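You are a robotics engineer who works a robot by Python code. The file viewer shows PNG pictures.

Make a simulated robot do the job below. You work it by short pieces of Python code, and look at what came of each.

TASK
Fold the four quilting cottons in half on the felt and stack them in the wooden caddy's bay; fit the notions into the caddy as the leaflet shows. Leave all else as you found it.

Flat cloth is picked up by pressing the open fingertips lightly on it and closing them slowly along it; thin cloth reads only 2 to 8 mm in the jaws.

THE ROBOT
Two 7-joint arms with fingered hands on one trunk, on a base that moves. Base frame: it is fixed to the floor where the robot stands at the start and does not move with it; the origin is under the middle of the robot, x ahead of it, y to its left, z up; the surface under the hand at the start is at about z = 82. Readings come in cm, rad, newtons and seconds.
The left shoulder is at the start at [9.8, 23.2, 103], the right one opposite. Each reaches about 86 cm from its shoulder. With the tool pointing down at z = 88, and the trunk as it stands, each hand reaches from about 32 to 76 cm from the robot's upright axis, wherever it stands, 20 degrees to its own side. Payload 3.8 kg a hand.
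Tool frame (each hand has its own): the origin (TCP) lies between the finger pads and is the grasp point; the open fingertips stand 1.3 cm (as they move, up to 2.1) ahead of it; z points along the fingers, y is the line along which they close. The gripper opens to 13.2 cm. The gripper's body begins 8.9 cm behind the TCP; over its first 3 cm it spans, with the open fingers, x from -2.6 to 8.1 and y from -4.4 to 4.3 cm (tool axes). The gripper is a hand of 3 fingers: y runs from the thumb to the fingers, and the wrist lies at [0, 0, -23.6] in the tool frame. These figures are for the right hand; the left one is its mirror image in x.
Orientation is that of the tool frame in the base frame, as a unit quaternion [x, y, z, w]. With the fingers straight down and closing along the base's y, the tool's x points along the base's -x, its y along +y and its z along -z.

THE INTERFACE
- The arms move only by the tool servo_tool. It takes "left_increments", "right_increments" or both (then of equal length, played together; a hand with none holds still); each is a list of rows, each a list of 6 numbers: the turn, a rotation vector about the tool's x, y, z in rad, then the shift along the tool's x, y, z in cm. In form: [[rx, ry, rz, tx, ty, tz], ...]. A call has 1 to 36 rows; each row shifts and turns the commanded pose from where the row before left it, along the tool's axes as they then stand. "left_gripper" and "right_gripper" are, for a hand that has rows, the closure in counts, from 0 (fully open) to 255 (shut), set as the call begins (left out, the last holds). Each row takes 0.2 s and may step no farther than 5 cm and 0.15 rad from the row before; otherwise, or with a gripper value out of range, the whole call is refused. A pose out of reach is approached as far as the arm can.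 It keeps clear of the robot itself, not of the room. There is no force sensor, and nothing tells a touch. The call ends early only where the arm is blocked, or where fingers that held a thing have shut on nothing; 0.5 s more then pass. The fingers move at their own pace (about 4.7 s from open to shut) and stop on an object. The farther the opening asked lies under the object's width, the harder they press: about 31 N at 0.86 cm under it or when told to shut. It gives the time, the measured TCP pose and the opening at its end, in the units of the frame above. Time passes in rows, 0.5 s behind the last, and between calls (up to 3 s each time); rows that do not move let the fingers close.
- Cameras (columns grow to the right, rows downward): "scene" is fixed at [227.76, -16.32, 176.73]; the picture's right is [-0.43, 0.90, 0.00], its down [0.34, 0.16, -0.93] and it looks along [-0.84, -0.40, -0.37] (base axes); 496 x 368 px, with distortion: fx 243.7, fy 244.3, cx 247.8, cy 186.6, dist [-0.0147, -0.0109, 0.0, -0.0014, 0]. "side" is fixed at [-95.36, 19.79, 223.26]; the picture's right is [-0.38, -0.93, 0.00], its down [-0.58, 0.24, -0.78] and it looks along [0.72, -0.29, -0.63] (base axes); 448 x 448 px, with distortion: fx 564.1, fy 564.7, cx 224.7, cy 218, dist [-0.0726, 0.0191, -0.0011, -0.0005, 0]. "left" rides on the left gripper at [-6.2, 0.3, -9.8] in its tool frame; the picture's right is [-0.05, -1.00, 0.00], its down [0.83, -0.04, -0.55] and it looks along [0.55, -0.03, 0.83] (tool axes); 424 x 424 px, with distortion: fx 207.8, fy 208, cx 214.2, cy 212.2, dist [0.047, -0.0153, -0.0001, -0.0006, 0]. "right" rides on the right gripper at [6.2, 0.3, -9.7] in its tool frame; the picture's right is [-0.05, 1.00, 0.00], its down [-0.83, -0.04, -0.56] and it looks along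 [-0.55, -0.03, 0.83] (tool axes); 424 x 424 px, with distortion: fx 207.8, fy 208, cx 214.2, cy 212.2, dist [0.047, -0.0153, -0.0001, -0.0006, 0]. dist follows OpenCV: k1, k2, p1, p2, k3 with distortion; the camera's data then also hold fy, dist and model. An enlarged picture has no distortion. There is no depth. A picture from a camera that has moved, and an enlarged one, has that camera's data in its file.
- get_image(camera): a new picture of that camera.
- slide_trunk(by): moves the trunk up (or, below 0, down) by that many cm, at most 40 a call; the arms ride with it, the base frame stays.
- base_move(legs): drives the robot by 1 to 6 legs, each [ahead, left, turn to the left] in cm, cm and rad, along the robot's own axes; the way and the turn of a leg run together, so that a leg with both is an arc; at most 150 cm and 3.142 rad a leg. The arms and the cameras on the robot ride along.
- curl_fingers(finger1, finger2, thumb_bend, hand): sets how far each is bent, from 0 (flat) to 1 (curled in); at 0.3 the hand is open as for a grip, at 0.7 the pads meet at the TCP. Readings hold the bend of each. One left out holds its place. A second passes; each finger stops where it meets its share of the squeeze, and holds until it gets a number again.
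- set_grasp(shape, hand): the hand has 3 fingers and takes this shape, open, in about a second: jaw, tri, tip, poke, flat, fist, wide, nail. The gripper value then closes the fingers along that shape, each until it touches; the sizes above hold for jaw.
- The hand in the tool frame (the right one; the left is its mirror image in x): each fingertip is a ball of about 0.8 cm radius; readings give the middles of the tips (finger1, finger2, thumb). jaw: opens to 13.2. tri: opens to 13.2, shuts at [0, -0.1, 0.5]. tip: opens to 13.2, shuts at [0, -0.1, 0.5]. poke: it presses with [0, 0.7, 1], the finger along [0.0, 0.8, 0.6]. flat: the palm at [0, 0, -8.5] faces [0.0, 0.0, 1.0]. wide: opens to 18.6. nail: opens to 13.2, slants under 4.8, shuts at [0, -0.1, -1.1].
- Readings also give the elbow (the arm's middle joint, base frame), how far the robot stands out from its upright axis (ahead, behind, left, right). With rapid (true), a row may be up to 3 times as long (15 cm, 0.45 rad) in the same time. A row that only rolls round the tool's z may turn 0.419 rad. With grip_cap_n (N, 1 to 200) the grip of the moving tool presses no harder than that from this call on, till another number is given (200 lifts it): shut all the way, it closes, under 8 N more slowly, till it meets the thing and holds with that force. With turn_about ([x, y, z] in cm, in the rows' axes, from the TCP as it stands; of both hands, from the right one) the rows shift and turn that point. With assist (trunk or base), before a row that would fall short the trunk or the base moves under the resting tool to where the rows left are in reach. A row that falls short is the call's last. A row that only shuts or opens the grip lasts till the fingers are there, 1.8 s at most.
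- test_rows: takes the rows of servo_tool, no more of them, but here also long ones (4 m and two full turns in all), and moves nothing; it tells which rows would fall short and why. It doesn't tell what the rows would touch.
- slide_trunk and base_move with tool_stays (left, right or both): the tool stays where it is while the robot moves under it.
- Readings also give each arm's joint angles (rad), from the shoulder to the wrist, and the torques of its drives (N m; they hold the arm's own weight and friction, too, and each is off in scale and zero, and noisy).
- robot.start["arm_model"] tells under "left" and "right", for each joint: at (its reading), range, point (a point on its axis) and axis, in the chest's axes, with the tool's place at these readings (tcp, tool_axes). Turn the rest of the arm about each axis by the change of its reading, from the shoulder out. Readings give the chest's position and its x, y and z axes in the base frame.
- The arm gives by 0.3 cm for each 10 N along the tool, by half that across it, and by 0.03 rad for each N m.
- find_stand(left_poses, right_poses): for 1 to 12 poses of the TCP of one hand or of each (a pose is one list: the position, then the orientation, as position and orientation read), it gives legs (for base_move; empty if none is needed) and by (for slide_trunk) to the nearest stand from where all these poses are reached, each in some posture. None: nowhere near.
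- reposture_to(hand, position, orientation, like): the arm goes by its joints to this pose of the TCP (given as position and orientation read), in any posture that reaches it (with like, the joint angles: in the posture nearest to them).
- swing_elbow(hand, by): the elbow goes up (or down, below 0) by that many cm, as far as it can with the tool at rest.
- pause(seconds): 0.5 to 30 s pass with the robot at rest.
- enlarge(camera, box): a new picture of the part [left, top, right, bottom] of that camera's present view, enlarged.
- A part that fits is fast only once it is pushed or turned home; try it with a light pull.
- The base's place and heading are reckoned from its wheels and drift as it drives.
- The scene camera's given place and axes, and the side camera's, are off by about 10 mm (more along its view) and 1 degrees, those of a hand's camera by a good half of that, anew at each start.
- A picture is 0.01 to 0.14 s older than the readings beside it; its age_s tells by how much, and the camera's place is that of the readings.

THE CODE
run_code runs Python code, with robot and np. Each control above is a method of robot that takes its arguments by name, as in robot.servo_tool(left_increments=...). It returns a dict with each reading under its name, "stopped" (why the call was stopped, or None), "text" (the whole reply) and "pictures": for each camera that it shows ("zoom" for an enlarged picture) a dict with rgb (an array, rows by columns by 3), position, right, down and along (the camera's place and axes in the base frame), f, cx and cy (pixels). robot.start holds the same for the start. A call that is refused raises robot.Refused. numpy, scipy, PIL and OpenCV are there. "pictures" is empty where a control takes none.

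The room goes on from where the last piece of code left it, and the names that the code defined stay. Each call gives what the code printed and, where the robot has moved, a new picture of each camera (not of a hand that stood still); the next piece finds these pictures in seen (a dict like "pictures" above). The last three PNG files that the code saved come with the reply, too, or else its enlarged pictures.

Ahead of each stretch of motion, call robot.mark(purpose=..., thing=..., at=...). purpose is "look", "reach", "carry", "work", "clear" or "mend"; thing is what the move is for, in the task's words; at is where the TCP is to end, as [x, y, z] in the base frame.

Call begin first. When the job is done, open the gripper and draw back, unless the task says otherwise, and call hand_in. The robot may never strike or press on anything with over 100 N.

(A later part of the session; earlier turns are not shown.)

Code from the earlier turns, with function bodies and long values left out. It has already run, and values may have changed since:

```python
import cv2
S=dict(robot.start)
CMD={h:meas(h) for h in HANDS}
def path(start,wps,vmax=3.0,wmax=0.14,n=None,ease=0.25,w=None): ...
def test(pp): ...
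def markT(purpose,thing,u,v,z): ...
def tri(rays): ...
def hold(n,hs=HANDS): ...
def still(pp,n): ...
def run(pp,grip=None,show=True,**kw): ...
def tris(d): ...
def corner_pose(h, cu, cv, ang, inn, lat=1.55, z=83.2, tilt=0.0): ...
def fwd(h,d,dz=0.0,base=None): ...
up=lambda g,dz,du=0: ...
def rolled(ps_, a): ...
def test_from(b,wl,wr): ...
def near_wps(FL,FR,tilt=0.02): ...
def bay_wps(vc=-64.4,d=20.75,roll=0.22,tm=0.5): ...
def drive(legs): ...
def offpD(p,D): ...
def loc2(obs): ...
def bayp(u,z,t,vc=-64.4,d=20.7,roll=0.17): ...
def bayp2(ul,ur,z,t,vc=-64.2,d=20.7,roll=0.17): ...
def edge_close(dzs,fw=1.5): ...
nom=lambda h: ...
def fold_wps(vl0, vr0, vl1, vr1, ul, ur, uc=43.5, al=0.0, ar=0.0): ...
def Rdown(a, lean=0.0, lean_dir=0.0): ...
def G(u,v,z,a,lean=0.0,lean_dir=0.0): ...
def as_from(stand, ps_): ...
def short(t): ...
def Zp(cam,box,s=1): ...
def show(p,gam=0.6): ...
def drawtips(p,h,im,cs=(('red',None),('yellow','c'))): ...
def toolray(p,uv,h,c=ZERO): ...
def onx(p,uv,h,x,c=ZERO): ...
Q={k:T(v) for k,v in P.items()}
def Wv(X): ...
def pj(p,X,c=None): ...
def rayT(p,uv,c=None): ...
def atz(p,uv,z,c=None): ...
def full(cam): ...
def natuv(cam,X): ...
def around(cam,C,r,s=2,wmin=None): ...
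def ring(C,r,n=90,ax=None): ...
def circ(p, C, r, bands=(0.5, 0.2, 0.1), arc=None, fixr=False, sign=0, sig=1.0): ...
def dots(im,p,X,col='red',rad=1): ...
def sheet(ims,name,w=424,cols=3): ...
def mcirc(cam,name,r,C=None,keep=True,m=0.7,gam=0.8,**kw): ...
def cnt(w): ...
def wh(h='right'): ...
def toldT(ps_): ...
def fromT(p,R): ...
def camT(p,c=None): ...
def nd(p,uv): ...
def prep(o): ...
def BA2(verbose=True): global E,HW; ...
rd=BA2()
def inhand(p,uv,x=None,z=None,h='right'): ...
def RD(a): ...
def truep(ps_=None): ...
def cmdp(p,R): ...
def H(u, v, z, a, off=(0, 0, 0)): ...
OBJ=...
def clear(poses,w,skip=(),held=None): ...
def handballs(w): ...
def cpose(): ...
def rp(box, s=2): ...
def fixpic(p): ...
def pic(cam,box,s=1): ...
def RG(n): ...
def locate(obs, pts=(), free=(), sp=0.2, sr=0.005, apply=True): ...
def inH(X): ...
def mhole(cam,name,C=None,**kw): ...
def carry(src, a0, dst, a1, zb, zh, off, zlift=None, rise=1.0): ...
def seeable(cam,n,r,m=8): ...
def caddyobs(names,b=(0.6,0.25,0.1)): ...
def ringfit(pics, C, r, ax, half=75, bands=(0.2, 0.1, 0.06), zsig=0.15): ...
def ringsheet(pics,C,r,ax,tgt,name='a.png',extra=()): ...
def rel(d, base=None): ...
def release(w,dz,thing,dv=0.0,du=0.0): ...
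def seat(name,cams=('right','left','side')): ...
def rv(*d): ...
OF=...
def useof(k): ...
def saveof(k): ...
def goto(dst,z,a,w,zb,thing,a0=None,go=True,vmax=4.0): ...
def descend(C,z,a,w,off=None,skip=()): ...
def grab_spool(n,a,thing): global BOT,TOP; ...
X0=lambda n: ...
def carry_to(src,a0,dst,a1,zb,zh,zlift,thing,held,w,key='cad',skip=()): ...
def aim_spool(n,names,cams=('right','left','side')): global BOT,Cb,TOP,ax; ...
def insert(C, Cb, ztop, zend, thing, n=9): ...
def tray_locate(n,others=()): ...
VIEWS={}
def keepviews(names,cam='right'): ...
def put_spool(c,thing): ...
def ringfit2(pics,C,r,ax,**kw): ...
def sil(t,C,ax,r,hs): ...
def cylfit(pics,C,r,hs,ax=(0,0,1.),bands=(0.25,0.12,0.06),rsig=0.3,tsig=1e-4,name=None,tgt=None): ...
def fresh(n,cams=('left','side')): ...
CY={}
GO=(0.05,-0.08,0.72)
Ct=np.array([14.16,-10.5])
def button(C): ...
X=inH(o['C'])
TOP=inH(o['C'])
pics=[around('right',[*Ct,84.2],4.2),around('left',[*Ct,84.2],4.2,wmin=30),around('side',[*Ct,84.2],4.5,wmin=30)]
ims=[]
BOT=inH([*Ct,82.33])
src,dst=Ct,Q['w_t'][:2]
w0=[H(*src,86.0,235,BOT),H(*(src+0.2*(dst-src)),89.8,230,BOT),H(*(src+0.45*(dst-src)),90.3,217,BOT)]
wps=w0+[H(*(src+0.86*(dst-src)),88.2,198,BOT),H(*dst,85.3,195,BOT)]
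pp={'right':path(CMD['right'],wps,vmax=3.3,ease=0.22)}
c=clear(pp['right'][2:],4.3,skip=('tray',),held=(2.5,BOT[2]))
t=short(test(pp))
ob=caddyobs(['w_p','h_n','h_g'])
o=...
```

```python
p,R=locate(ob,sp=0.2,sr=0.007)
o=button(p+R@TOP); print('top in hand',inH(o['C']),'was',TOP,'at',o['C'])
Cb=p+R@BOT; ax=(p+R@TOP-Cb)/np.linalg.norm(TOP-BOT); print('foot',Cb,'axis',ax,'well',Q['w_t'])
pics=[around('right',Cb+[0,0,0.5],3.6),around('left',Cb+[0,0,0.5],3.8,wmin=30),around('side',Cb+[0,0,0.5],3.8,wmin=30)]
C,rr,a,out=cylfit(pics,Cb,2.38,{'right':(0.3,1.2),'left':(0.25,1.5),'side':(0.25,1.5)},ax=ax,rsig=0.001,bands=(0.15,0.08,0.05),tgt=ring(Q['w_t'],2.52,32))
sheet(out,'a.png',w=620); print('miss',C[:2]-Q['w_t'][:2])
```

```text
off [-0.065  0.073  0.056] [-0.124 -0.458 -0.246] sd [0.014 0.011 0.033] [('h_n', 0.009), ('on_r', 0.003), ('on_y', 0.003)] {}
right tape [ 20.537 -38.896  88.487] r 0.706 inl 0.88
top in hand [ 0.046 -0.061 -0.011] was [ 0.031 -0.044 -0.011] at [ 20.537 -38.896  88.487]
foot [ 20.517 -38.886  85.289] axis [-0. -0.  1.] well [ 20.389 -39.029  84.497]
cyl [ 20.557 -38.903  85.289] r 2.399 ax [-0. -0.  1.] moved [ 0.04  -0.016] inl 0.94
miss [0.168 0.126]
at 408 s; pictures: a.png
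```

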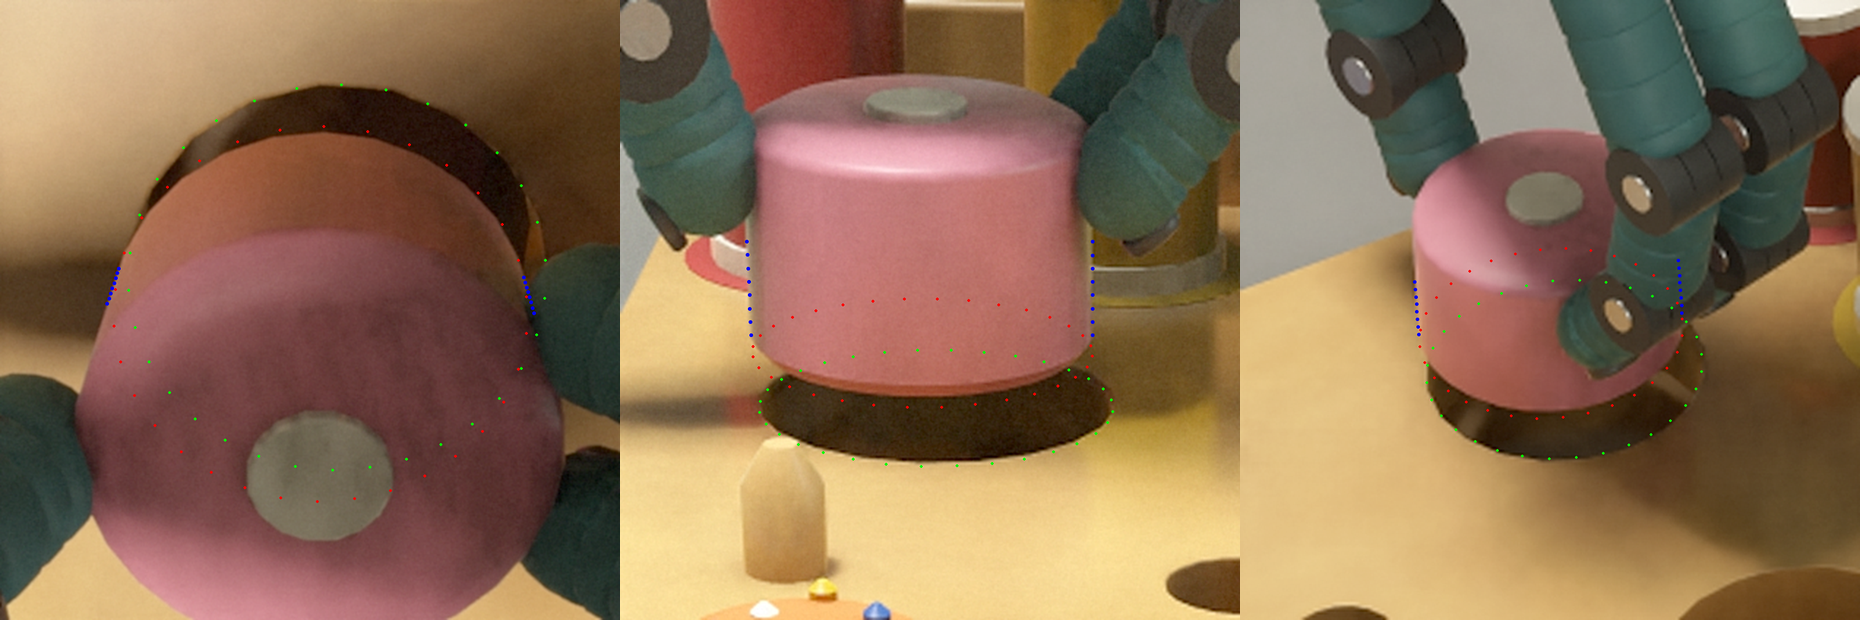

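```python
Cb=np.array([20.54,-38.90,85.29]); saveof('cad195')
insert(Q['w_t'],Cb,84.5,83.02,'tape measure',n=8)
p,R=truep(); o=button(p+R@TOP); X=inH(o['C']); print('top in hand',X,'was',TOP,'foot',p+R@BOT)
show(around('left',Q['w_t']+[0,0,1],5),0.7).rotate(180).save('b.png')
assert np.linalg.norm(X-TOP)<0.2
release(5.7,3.0,'tape measure'); OBJ['in_t']=[*Q['w_t'][:2],2.38,85.95]
C=np.array([*Q['w_t'][:2],82.78+3.2])
os_=[mcirc(c,'tape',0.69,C=C,m=2.6,bands=(0.3,0.1,0.06),keep=False) for c in('right','side','left')]
print(tri([rayT(o['p'],o['uv']) for o in os_ if o['inl']>0.7])); sheet([o['im'] for o in os_],'a.png',w=600)
```

```text
right at [ 20.395 -39.019  86.14 ] err [ 0.054  0.085 -0.01 ] rot [-0.159 -0.192  0.305] w 4.04 tips [[1.24, 2.88, 0.56], [-1.24, 2.75, 0.54], [-0.01, -2.93, 0.47]] 
   q [2.061, 1.368, -1.295, 1.775, -1.372, 1.616, 0.614] tq [11.72, 3.89, 6.63, -0.55, 0.03, 0.02, 0.09]
right tape [ 20.403 -38.971  86.207] r 0.704 inl 0.86
top in hand [ 0.044 -0.063 -0.011] was [ 0.031 -0.044 -0.011] foot [ 20.387 -38.968  83.009]
right at [ 20.417 -39.012  89.17 ] err [0.074 0.095 0.02 ] rot [-0.098 -0.095  0.305] w 5.59 tips [[1.28, 3.6, 0.52], [-1.29, 3.59, 0.59], [0.03, -3.65, 0.35]] 
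   q [2.107, 1.367, -1.267, 1.747, -1.339, 1.681, 0.607] tq [11.8, 2.94, 6.42, -0.61, 0.0, 0.02, 0.06]
right tape [ 20.478 -38.981  85.98 ] r 0.707 inl 0.89
side tape [ 20.445 -38.967  85.98 ] r 0.684 inl 0.87
left tape [ 20.493 -38.968  85.98 ] r 0.704 inl 0.55
(array([ 20.473, -38.975,  85.959]), [0.0, 0.0])
at 413 s; pictures: scene, right, side, b.png, a.png
```

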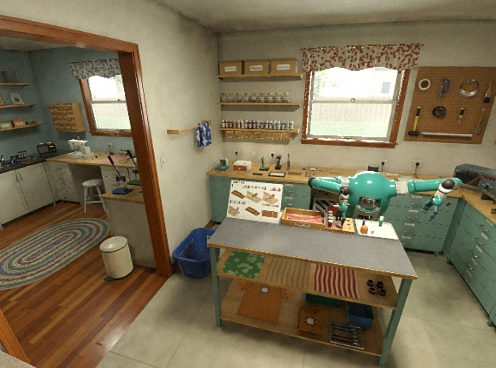

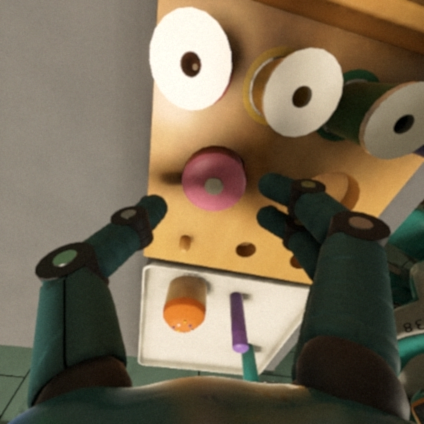

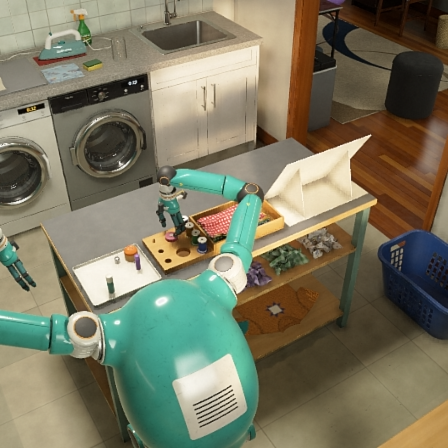

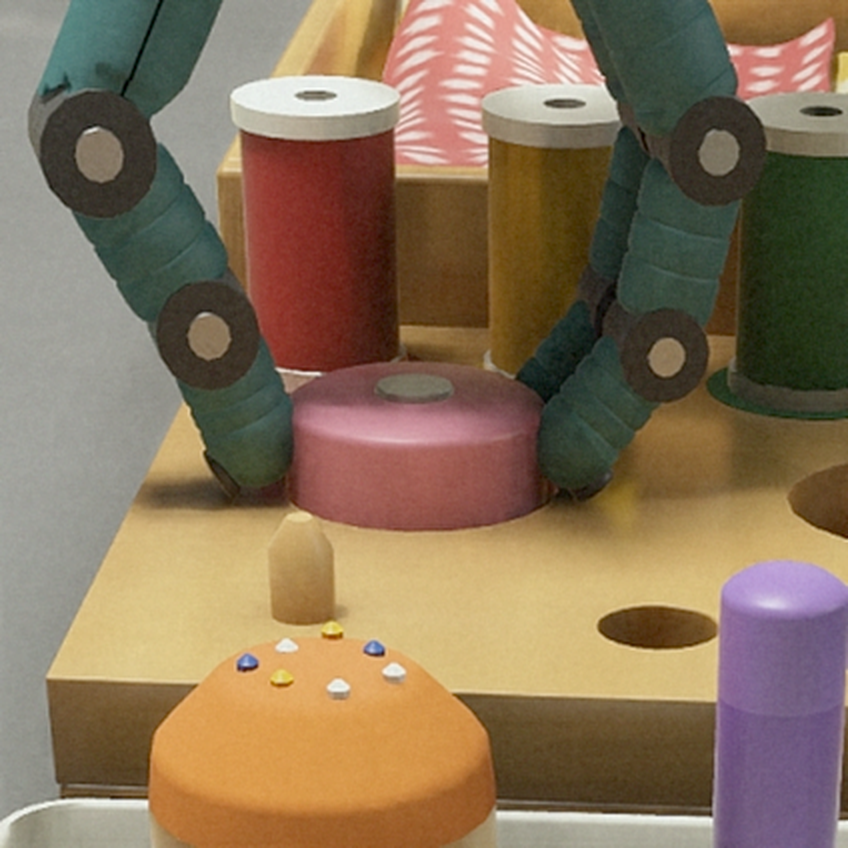

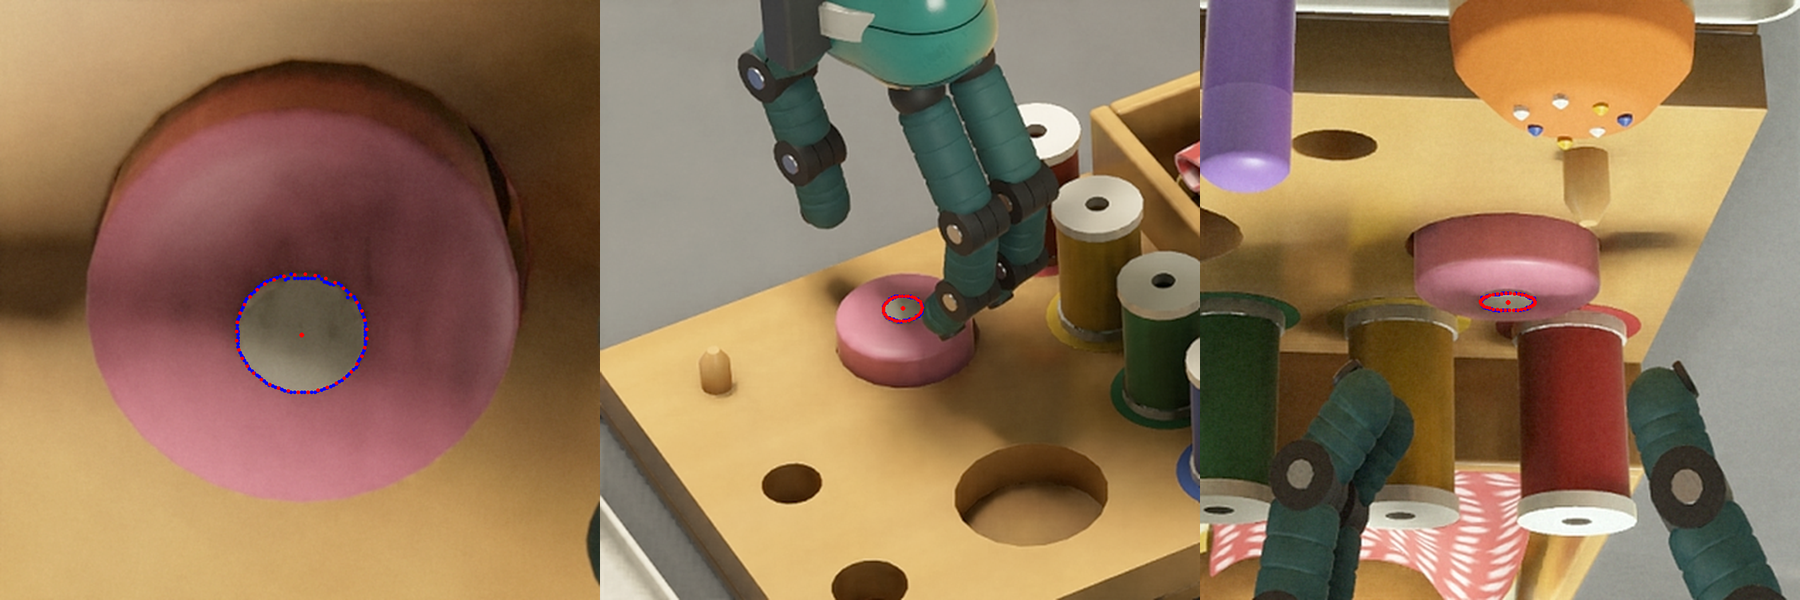

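```python
Q['in_t']=np.array([20.473,-38.975,85.96]); rd['in_t']=rd['tape']
C,rr,a,out=cylfit(fresh('pinc'),CY['pinc'][0],2.47,(0.8,2.6),rsig=0.002); assert np.linalg.norm(C-CY['pinc'][0])<0.2
OF['trayp']=[np.array([0.0,0.05,0.02]),rv(0.2,-0.25,-0.12)]; useof('trayp')
Cp=CY['pinc'][0][:2]
r=goto(Cp,89.0,225,6.8,90.6,'pincushion',vmax=3.2)
ob=caddyobs(['h_n','h_g'])
pics=fresh('pinc'); C,rr,a,out=cylfit(pics,CY['pinc'][0],2.47,(0.8,2.6),rsig=0.002)
pq=around('right',[*Cp,85],3.6); im=show(pq,0.7); dots(im,pq,ring([*Cp,82.4],2.47,32),'red',2); dots(im,pq,ring([*Cp,85.35],2.47,32),'blue',2)
sheet([im]+out,'a.png',w=620); show(pic('right',[0,0,424,424],2),0.8).save('b.png')
```

```text
cyl [ 20.34  -22.267  82.35 ] r 2.469 ax [-0.  0.  1.] moved [-0.006  0.014] inl 0.95
8 {'pinc': 1.32, 'needle': 1.87, 'in_t': 2.4, 'on_y': 2.84} every row is in reach
right at [ 20.262 -22.283  89.68 ] err [-0.004  0.07  -0.02 ] rot [ 0.131 -0.177  0.102] w 6.74 tips [[1.19, 4.14, 0.48], [-1.23, 4.21, 0.54], [-0.04, -4.23, 0.29]] 
   q [2.201, 0.949, -1.258, 1.639, -1.36, 1.7, 0.414] tq [14.26, 4.08, 6.54, -0.06, -0.02, -0.07, 0.11]
right h_n [ 15.828 -32.207  84.498] r 1.031 inl 1.0
cyl [ 20.338 -22.261  82.35 ] r 2.47 ax [-0. -0.  1.] moved [-0.008  0.02 ] inl 0.94
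at 415 s; pictures: scene, right, side, a.png, b.png
```

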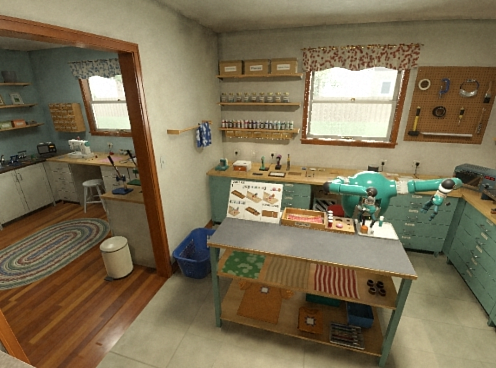

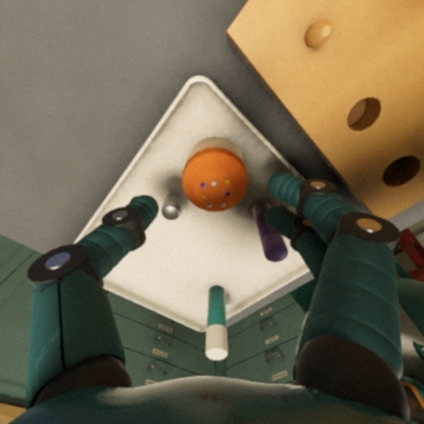

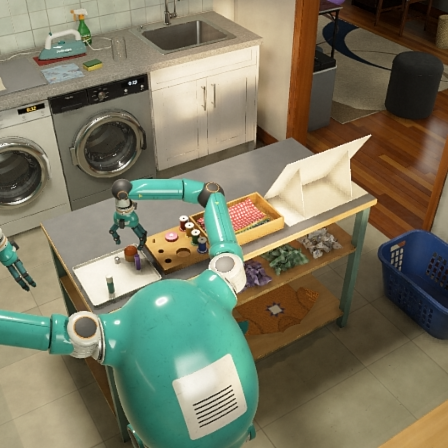

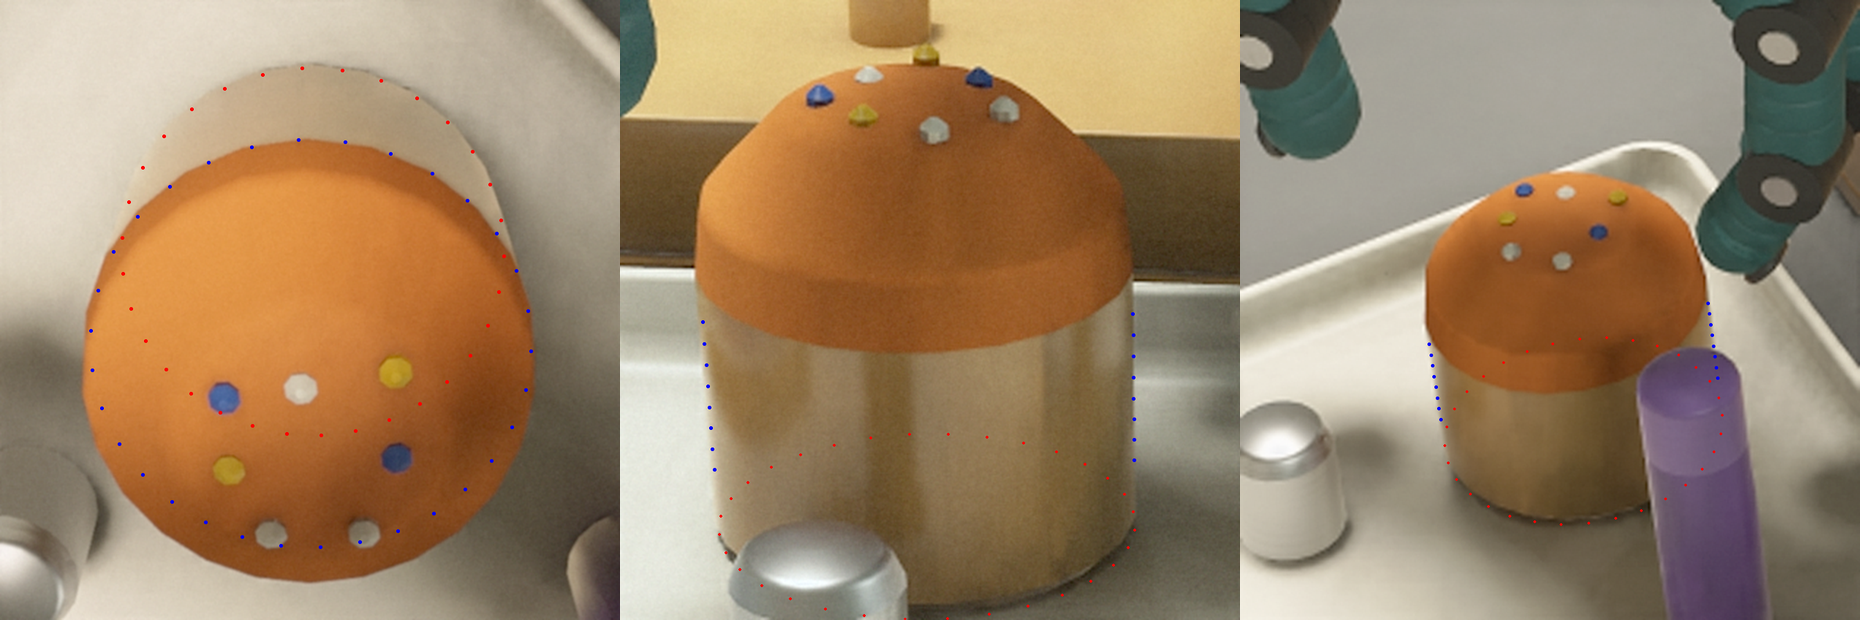

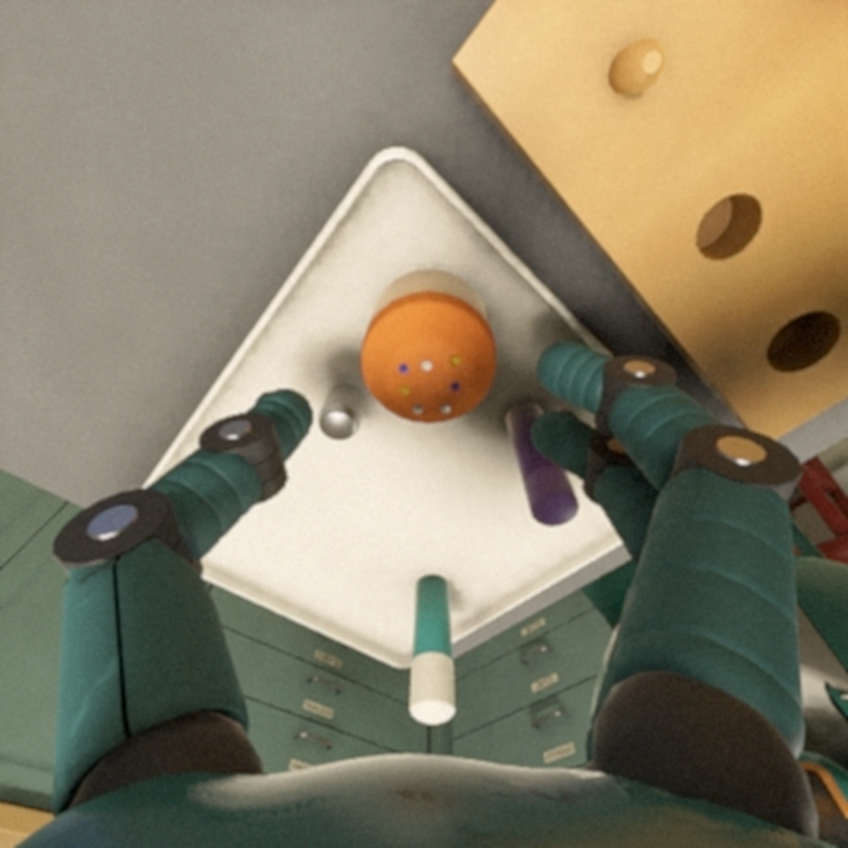

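```python
o=mcirc('right','tpeg',0.22,m=0.9,bands=(0.15,0.06),keep=False,sign=1)
if o['inl']>0.8: ob.append(o)
locate(ob,sp=0.1)
Cp=np.array([20.34,-22.27]); OBJ['pinc']=[*Cp,2.47,86.4]
markT('reach','pincushion',*Cp,85.85); descend(Cp,85.13,225,6.75)
def pinc_ring(C,ax=(0,0,1.)):   # wood/cloth seam, from the hand camera
    pq=around('right',np.array(C),3.6); return ringfit([pq],C,2.475,ax,half=65,bands=(0.15,0.08,0.05),zsig=0.001),pq
Cs,pq=pinc_ring([*Cp,85.36]); print('in hand',inH(Cs)); assert np.linalg.norm(inH(Cs)[:2]-GO[:2])<0.22
run(hold(1,['right']),grip=255,grip_cap_n=8); assert 3.9<S['right_grip_width']<5.0
Cs,pq=pinc_ring([*Cp,85.36]); TOP=inH(Cs); BOT=inH([*Cs[:2],82.33]); print('held',TOP,BOT); del OBJ['pinc']; saveof('trayp')
HREF=Zp('right',[150,130,280,260])['rgb']
def slip():
    a=cv2.cvtColor(HREF,cv2.COLOR_RGB2GRAY).astype(np.float32); b=cv2.cvtColor(Zp('right',[150,130,280,260])['rgb'],cv2.COLOR_RGB2GRAY).astype(np.float32)
    return a,b
src,dst=Cp,Q['w_p'][:2]
w0=[H(*src,84.6,225,BOT),H(*(src+0.12*(dst-src)),86.9,222,BOT)]
OF['cadp']=[np.array([-0.07,0.1,0.08]),rv(-0.15,-0.4,-0.24)]; useof('cadp'); wps=w0+[H(*(src+0.5*(dst-src)),87.5,208,BOT),H(*(src+0.9*(dst-src)),86.4,197,BOT),H(*dst,85.3,195,BOT)]
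pp={'right':path(CMD['right'],wps,vmax=2.8,ease=0.22)}; c=clear(pp['right'][1:],4.4,skip=('tray',),held=(2.6,BOT[2])); t=short(test(pp)); print(len(pp['right']),c,t)
ringsheet([pq],Cs,2.475,[0,0,1.],Cs)
```

```text
right tpeg [ 21.826 -32.308  86.093] r 0.22 inl 1.0
off [-0.039  0.093  0.01 ] [ 0.224 -0.211 -0.122] sd [0.039 0.033 0.068] [('h_n', 0.006), ('tpeg', 0.002)] {}
{'pinc': 0.92, 'needle': 1.6, 'thim': 1.72, 'tray': 1.8}
right at [ 20.376 -22.272  85.8  ] err [ 0.067  0.126 -0.04 ] rot [ 0.183 -0.025  0.099] w 6.74 tips [[1.19, 4.14, 0.48], [-1.23, 4.21, 0.54], [-0.04, -4.23, 0.29]] 
   q [2.136, 0.944, -1.281, 1.67, -1.415, 1.639, 0.422] tq [14.88, 3.36, 6.86, 0.03, 0.01, -0.04, 0.09]
ring [ 20.308 -22.191  85.36 ] moved [-0.032  0.079  0.   ] inl 0.96
in hand [-0.011  0.03   0.45 ]
right at [ 20.376 -22.272  85.84 ] err [0.067 0.126 0.   ] rot [ 0.148 -0.135  0.099] w 4.31 tips [[1.24, 2.99, 0.48], [-1.13, 2.97, 0.54], [0.0, -3.04, 0.4]] 
   q [2.136, 0.946, -1.281, 1.67, -1.415, 1.639, 0.422] tq [14.71, 3.53, 7.3, -0.24, 0.05, 0.03, 0.12]
ring [ 20.372 -22.14   85.36 ] moved [0.032 0.13  0.   ] inl 0.98
held [-0.003 -0.051  0.49 ] [-0.004 -0.041  3.52 ]
11 {'deck': 0.8, 'needle': 1.65, 'on_b': 1.88, 'thim': 2.34} every row is in reach
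at 418 s; pictures: scene, right, side, a.png
```

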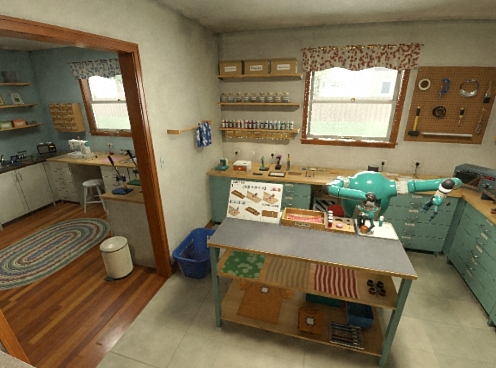

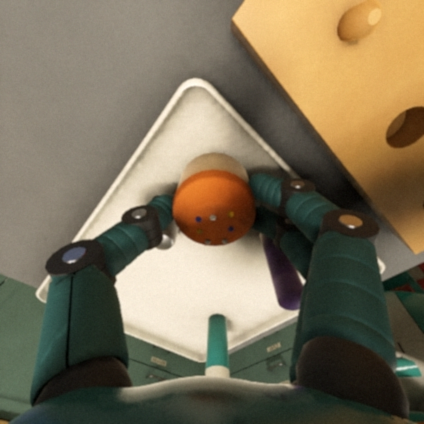

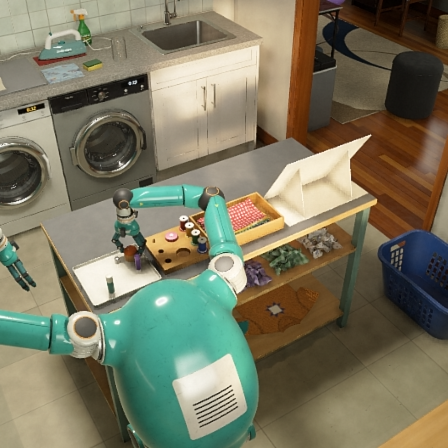

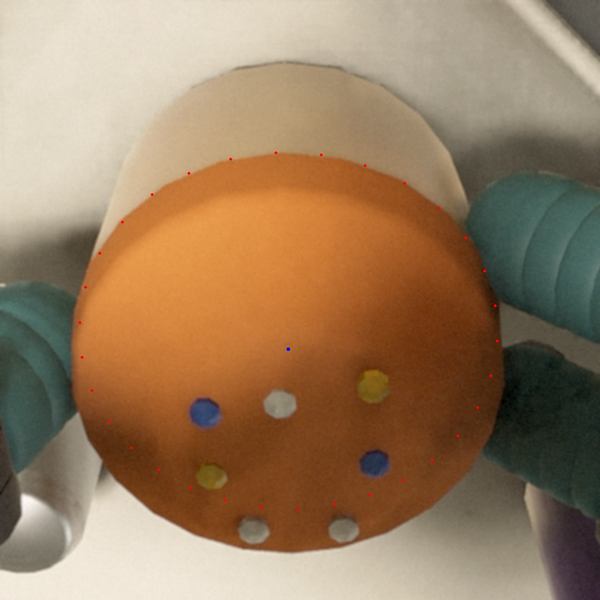

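```python
markT('carry','pincushion',*dst,86.3); r=run(pp)
def spoolobs(names):
    out=[]
    for n in names:
        if seeable('right',n,1.0):
            o=mcirc('right',n,0.69,m=2.4,bands=(0.4,0.1,0.05),keep=False) if n=='in_t' else mhole('right',n,keep=False)
            if o['inl']>0.85: out.append(o)
    return out
ob=caddyobs(['h_g'])+spoolobs(['on_b','on_g','on_y','in_t'])
p,R=locate(ob,sp=0.2,sr=0.007)
Cs,pq=pinc_ring(p+R@TOP,R[:,2]); print('seam in hand',inH(Cs),'was',TOP)
Cb=p+R@BOT; ax=(p+R@TOP-Cb)/np.linalg.norm(TOP-BOT); print('foot',Cb,'axis',ax,'well',Q['w_p'])
pics=[around('right',Cb+[0,0,0.5],3.6),around('left',Cb+[0,0,0.5],3.8,wmin=30),around('side',Cb+[0,0,0.5],3.8,wmin=30)]
C,rr,a,out=cylfit(pics,Cb,2.47,{'right':(0.3,1.2),'left':(0.25,1.7),'side':(0.25,1.7)},ax=ax,rsig=0.001,bands=(0.15,0.08,0.05),tgt=ring(Q['w_p'],2.62,32))
sheet(out,'a.png',w=620); print('miss',C[:2]-Q['w_p'][:2]); sheet([x['im'] for x in ob],'b.png')
```

```text
right at [ 11.147 -38.956  88.75 ] err [0.116 0.071 0.01 ] rot [ 0.132  0.125 -0.052] w 4.29 tips [[1.24, 2.99, 0.48], [-1.13, 2.97, 0.54], [0.0, -3.04, 0.4]] 
   q [2.072, 1.559, -1.208, 2.124, -1.26, 1.635, 0.801] tq [9.16, 2.83, 6.26, -1.45, 0.02, 0.05, 0.04]
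right h_g [  9.801 -32.083  84.495] r 1.277 inl 0.7
right on_b [  8.363 -45.515  89.55 ] r 0.409 inl 1.0
right on_g [ 13.174 -45.52   89.55 ] r 0.406 inl 1.0
right in_t [ 20.488 -38.995  85.96 ] r 0.689 inl 1.0
off [-0.073  0.114  0.071] [-0.142 -0.372 -0.172] sd [0.011 0.01  0.021] [('h_g', 0.018), ('on_b', 0.005), ('on_g', 0.003), ('in_t', 0.008)] {}
ring [ 11.125 -38.843  88.331] moved [ 0.004 -0.018  0.   ] inl 1.0
seam in hand [ 0.016 -0.05   0.49 ] was [-0.003 -0.051  0.49 ]
foot [ 11.104 -38.817  85.301] axis [ 0.006 -0.002  1.   ] well [ 10.988 -38.891  84.497]
cyl [ 11.146 -38.846  85.301] r 2.503 ax [ 0.006 -0.002  1.   ] moved [ 0.042 -0.029] inl 0.96
miss [0.158 0.046]
at 421 s; pictures: scene, right, side, a.png, b.png
```

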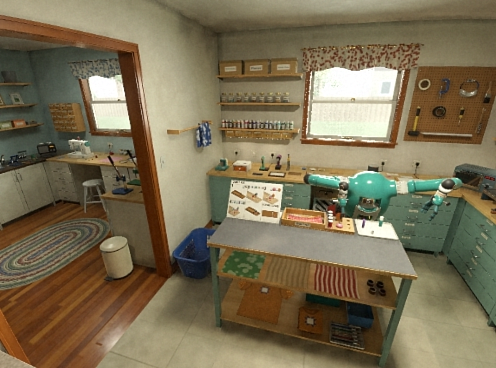

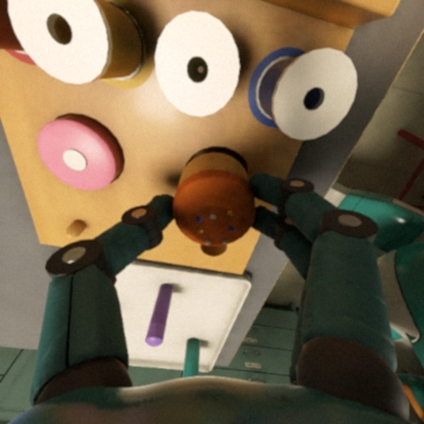

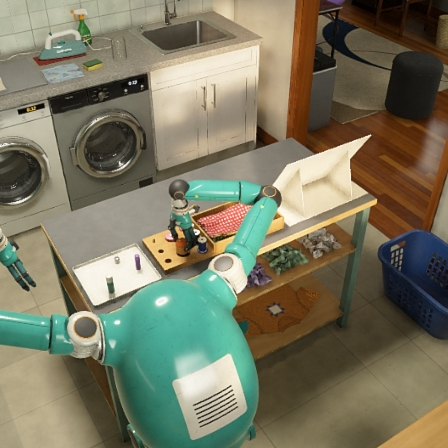

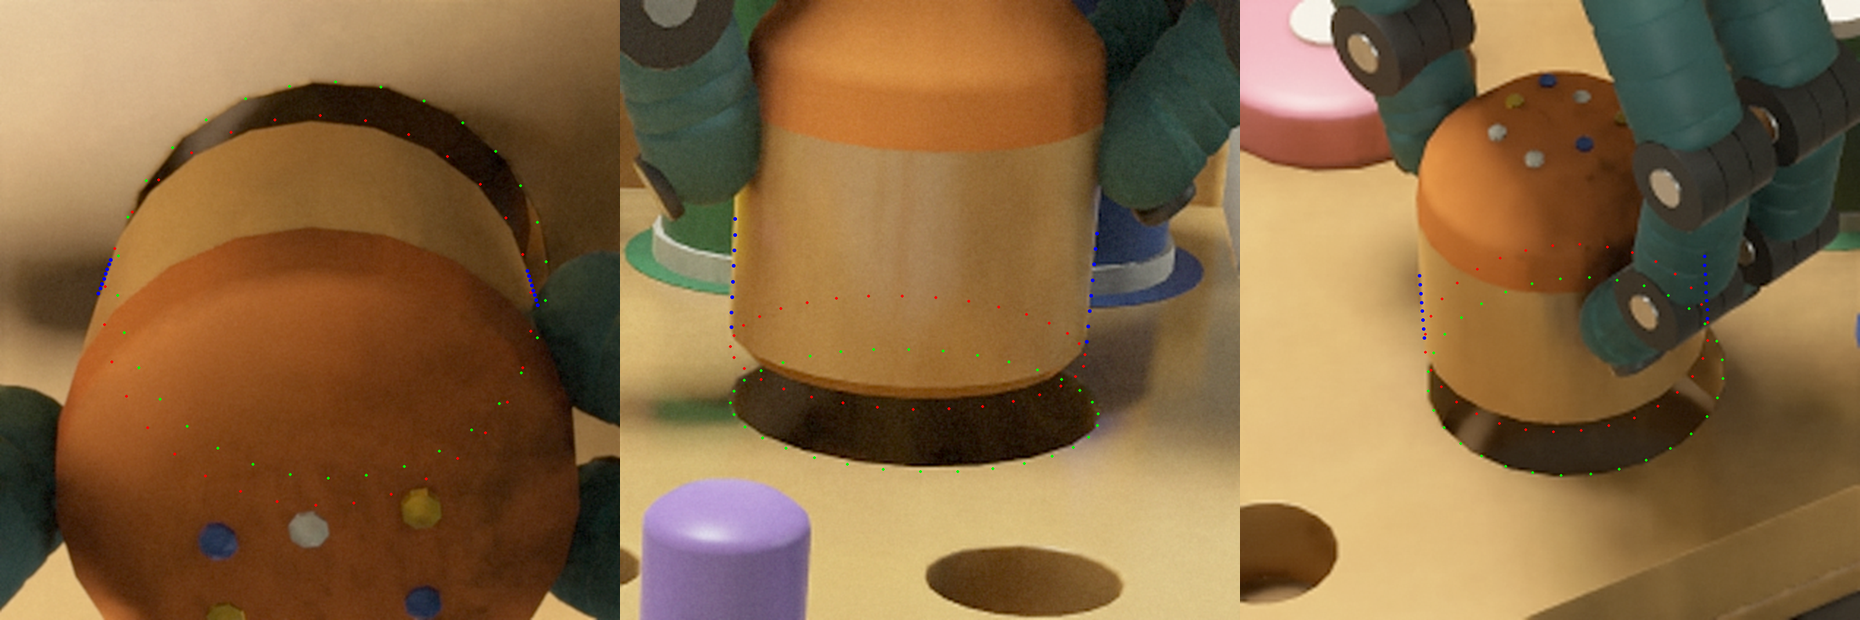

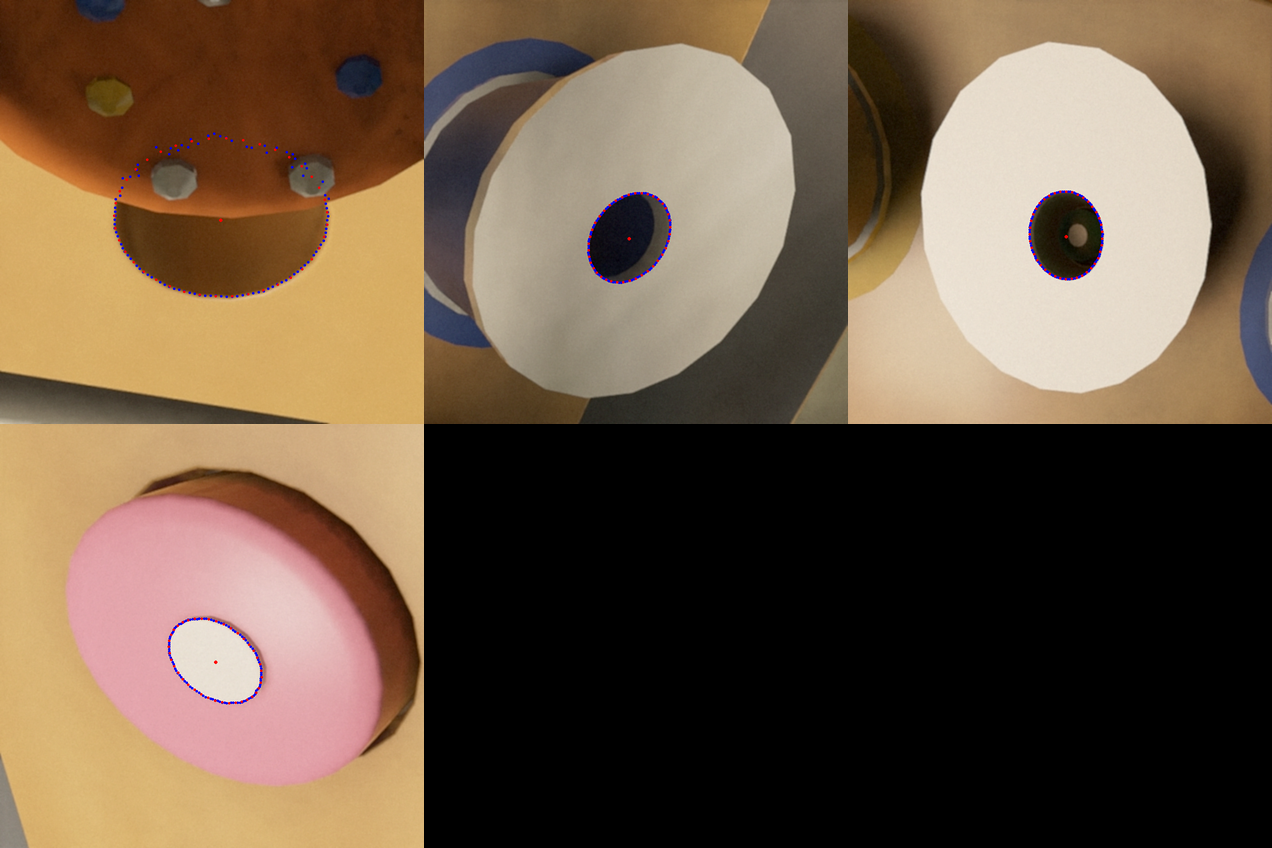

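```python
def insert(C,Cb,ztop,zend,thing,n=9):
    d=np.array(C[:2])-Cb[:2]; e=truep()[0]-truep(CMD['right'])[0]; d=d+0.15*e[:2]
    wps=[rel([*d,max(ztop+0.35,Cb[2]-0.5)-Cb[2]+e[2]]),rel([*d,zend-Cb[2]+e[2]])]
    w=[0.8+2*np.linalg.norm(d),max(1.0,(ztop-zend)*0.8)]
    pp={'right':path(CMD['right'],wps,n=n,w=w)}; markT('work',thing,*truep(wps[-1])[0]); return run(pp)
Cb=np.array([11.13,-38.84,85.30]); saveof('cadp')
insert(Q['w_p'],Cb,84.5,82.72,'pincushion',n=8)
p,R=truep(); Cs,pq=pinc_ring(p+R@TOP,R[:,2]); X=inH(Cs); print('seam in hand',X,'was',TOP,'foot',p+R@BOT)
show(around('left',Q['w_p']+[0,0,1],5),0.7).rotate(180).save('b.png')
assert np.linalg.norm(X-TOP)<0.2
release(5.9,3.8,'pincushion'); OBJ['in_p']=[*Q['w_p'][:2],2.47,87.0]; OBJ['in_p2']=[*Q['w_p'][:2],1.4,88.1]
C=np.array([*Q['w_p'][:2],82.78+3.03])
pics=[around('right',C,3.6),around('left',C,3.8,wmin=30),around('side',C,3.8,wmin=30)]
Cs=ringfit(pics,C,2.475,[0,0,1.],half=65,bands=(0.2,0.1,0.05)); ringsheet(pics,Cs,2.475,[0,0,1.],Cs)
```

```text
right at [ 10.998 -38.99   86.18 ] err [0.089 0.076 0.01 ] rot [-0.026  0.09  -0.051] w 4.29 tips [[1.24, 2.99, 0.48], [-1.13, 2.97, 0.54], [0.0, -3.04, 0.4]] 
   q [2.049, 1.564, -1.265, 2.155, -1.307, 1.567, 0.805] tq [8.75, 2.9, 6.23, -0.87, 0.08, 0.07, 0.18]
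ring [ 10.974 -38.867  85.761] moved [ 0.001 -0.006  0.   ] inl 1.0
seam in hand [ 0.004 -0.051  0.49 ] was [-0.003 -0.051  0.49 ] foot [ 10.956 -38.862  82.731]
right at [ 10.962 -39.025  89.97 ] err [0.059 0.036 0.   ] rot [ 0.132  0.125 -0.052] w 5.82 tips [[1.26, 3.71, 0.5], [-1.23, 3.74, 0.56], [0.01, -3.77, 0.32]] 
   q [2.108, 1.564, -1.215, 2.117, -1.236, 1.655, 0.798] tq [9.07, 2.46, 5.9, -1.27, 0.08, 0.06, 0.09]
ring [ 11.014 -38.951  85.94 ] moved [ 0.026 -0.06   0.13 ] inl 0.98
at 425 s; pictures: scene, right, side, b.png, a.png
```

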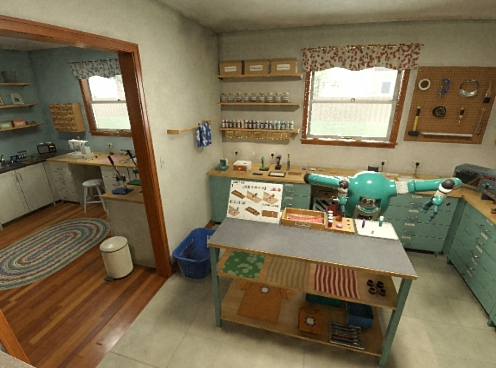

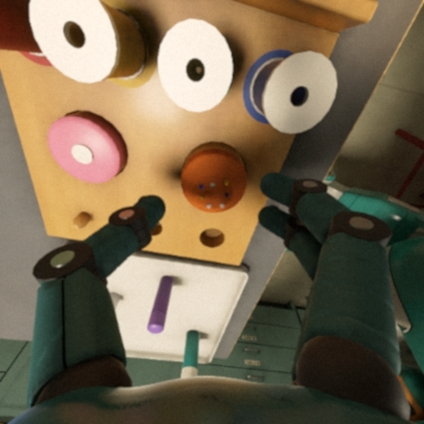

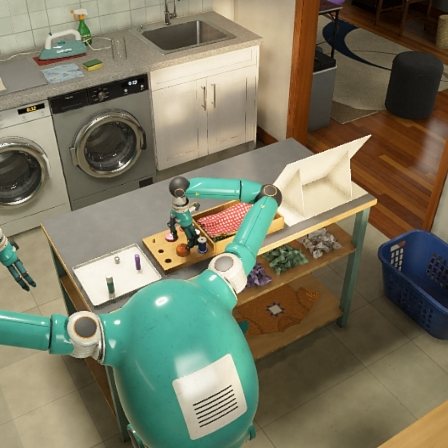

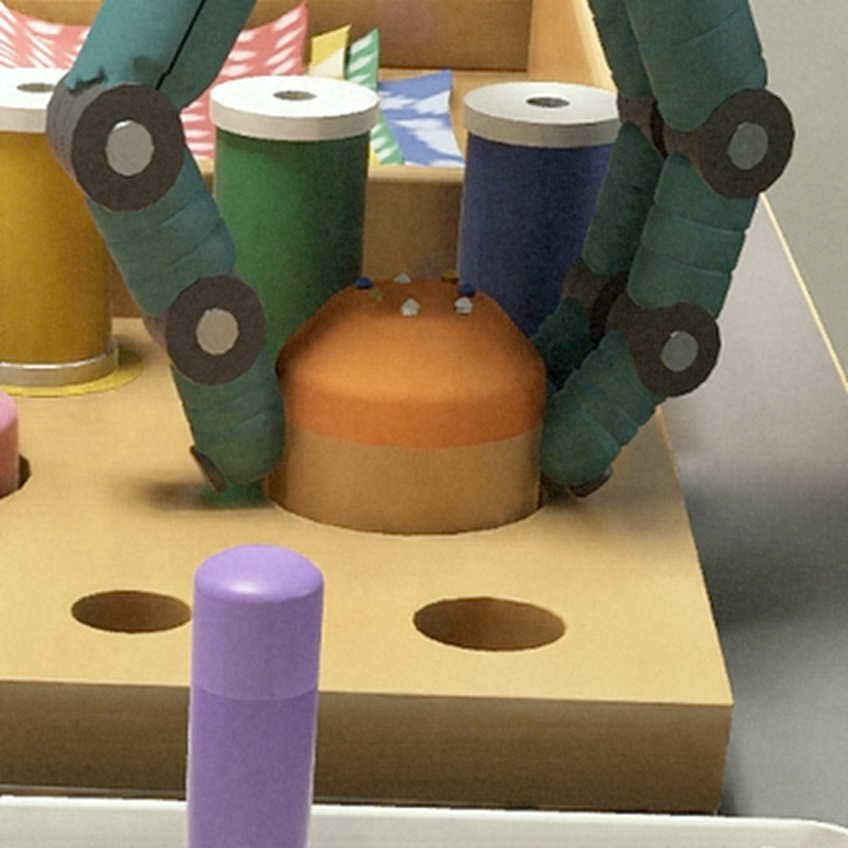

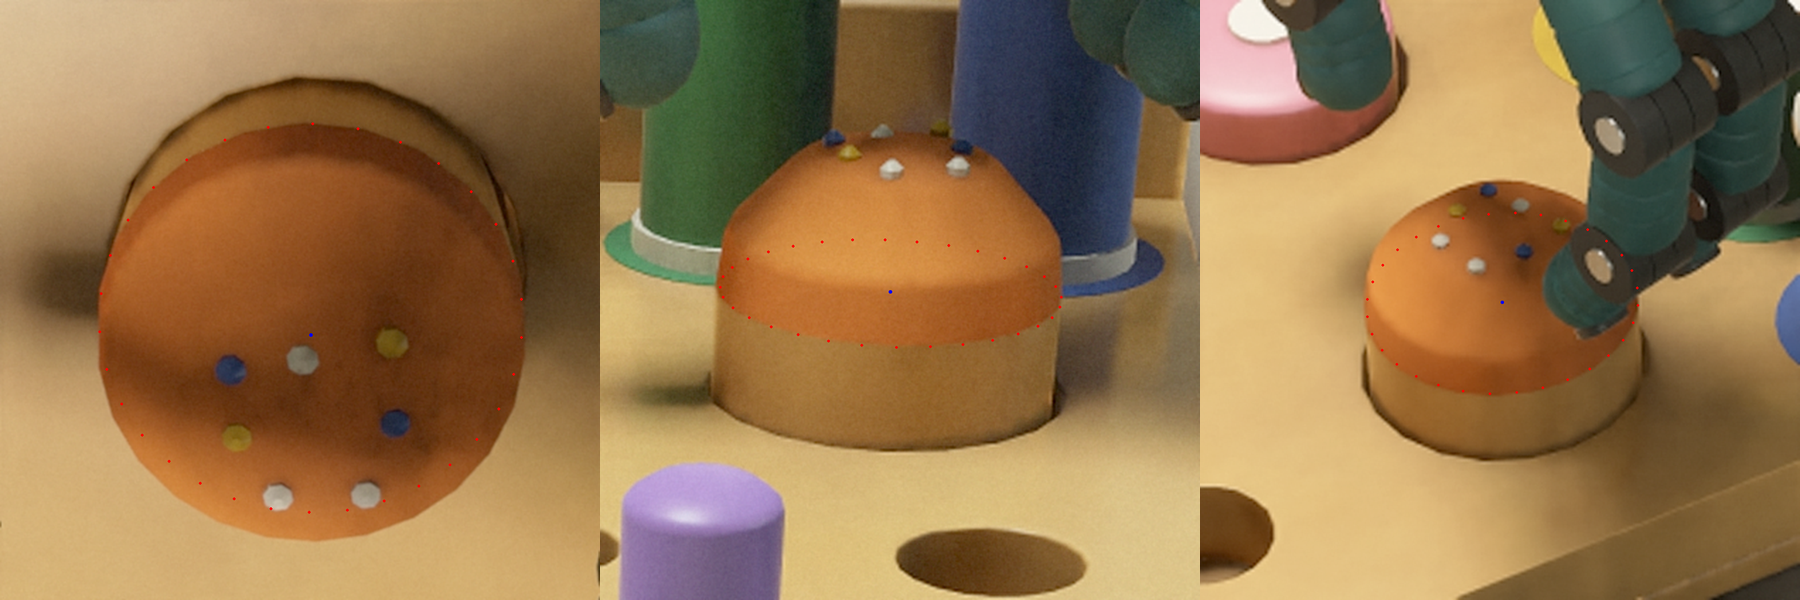

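```python
C0_=ringfit([VIEWS['pinc'][0]],[20.34,-22.27,85.45],2.475,[0,0,1.],bands=(0.2,0.1,0.05),zsig=1.0)
C,rr,a,out=cylfit(fresh('glue'),CY['glue'][0],1.125,(0.8,4.8),rsig=0.002); assert np.linalg.norm(C-CY['glue'][0])<0.2
OF['trayg']=[np.array([-0.16,0.22,0.1]),rv(0.55,0.15,-0.05)]; useof('trayg'); GO=(0.04,-0.03,0.72)
Cg=C[:2]
r=goto(Cg,91.6,205,4.2,92.4,'glue stick',vmax=3.6)
pics=fresh('glue'); C,rr,a,out=cylfit(pics,CY['glue'][0],1.125,(0.8,4.8),rsig=0.002)
seam=ringfit(pics,[*C[:2],87.65],1.125,[0,0,1.],bands=(0.3,0.1,0.05),zsig=1.0)
pq=around('right',[*Cg,86.5],4.3); im=show(pq,0.7); dots(im,pq,ring([*C[:2],82.4],1.125,32),'red',2); dots(im,pq,ring([*C[:2],seam[2]],1.125,32),'blue',2)
sheet([im]+out,'a.png',w=620)
```

```text
ring [ 20.33  -22.052  85.65 ] moved [-0.01   0.218  0.2  ] inl 1.0
cyl [ 8.322 -9.255 82.35 ] r 1.126 ax [0. 0. 1.] moved [0.003 0.047] inl 0.94
12 {'in_p2': 1.35, 'glue': 1.56, 'in_p': 1.89, 'needle': 2.56} every row is in reach
right at [ 8.481 -9.428 92.2  ] err [ 0.038  0.031 -0.02 ] rot [-0.058 -0.363  0.053] w 4.28 tips [[1.18, 2.96, 0.6], [-1.22, 2.96, 0.51], [0.01, -2.97, 0.39]] 
   q [2.381, 0.67, -1.265, 1.78, -1.246, 1.655, 1.22] tq [13.25, 4.14, 6.59, -0.49, 0.02, -0.05, 0.08]
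cyl [ 8.322 -9.25  82.35 ] r 1.127 ax [ 0. -0.  1.] moved [0.003 0.052] inl 0.99
ring [ 8.287 -9.256 87.522] moved [-0.035 -0.006 -0.128] inl 0.99
at 428 s; pictures: scene, right, side, a.png
```

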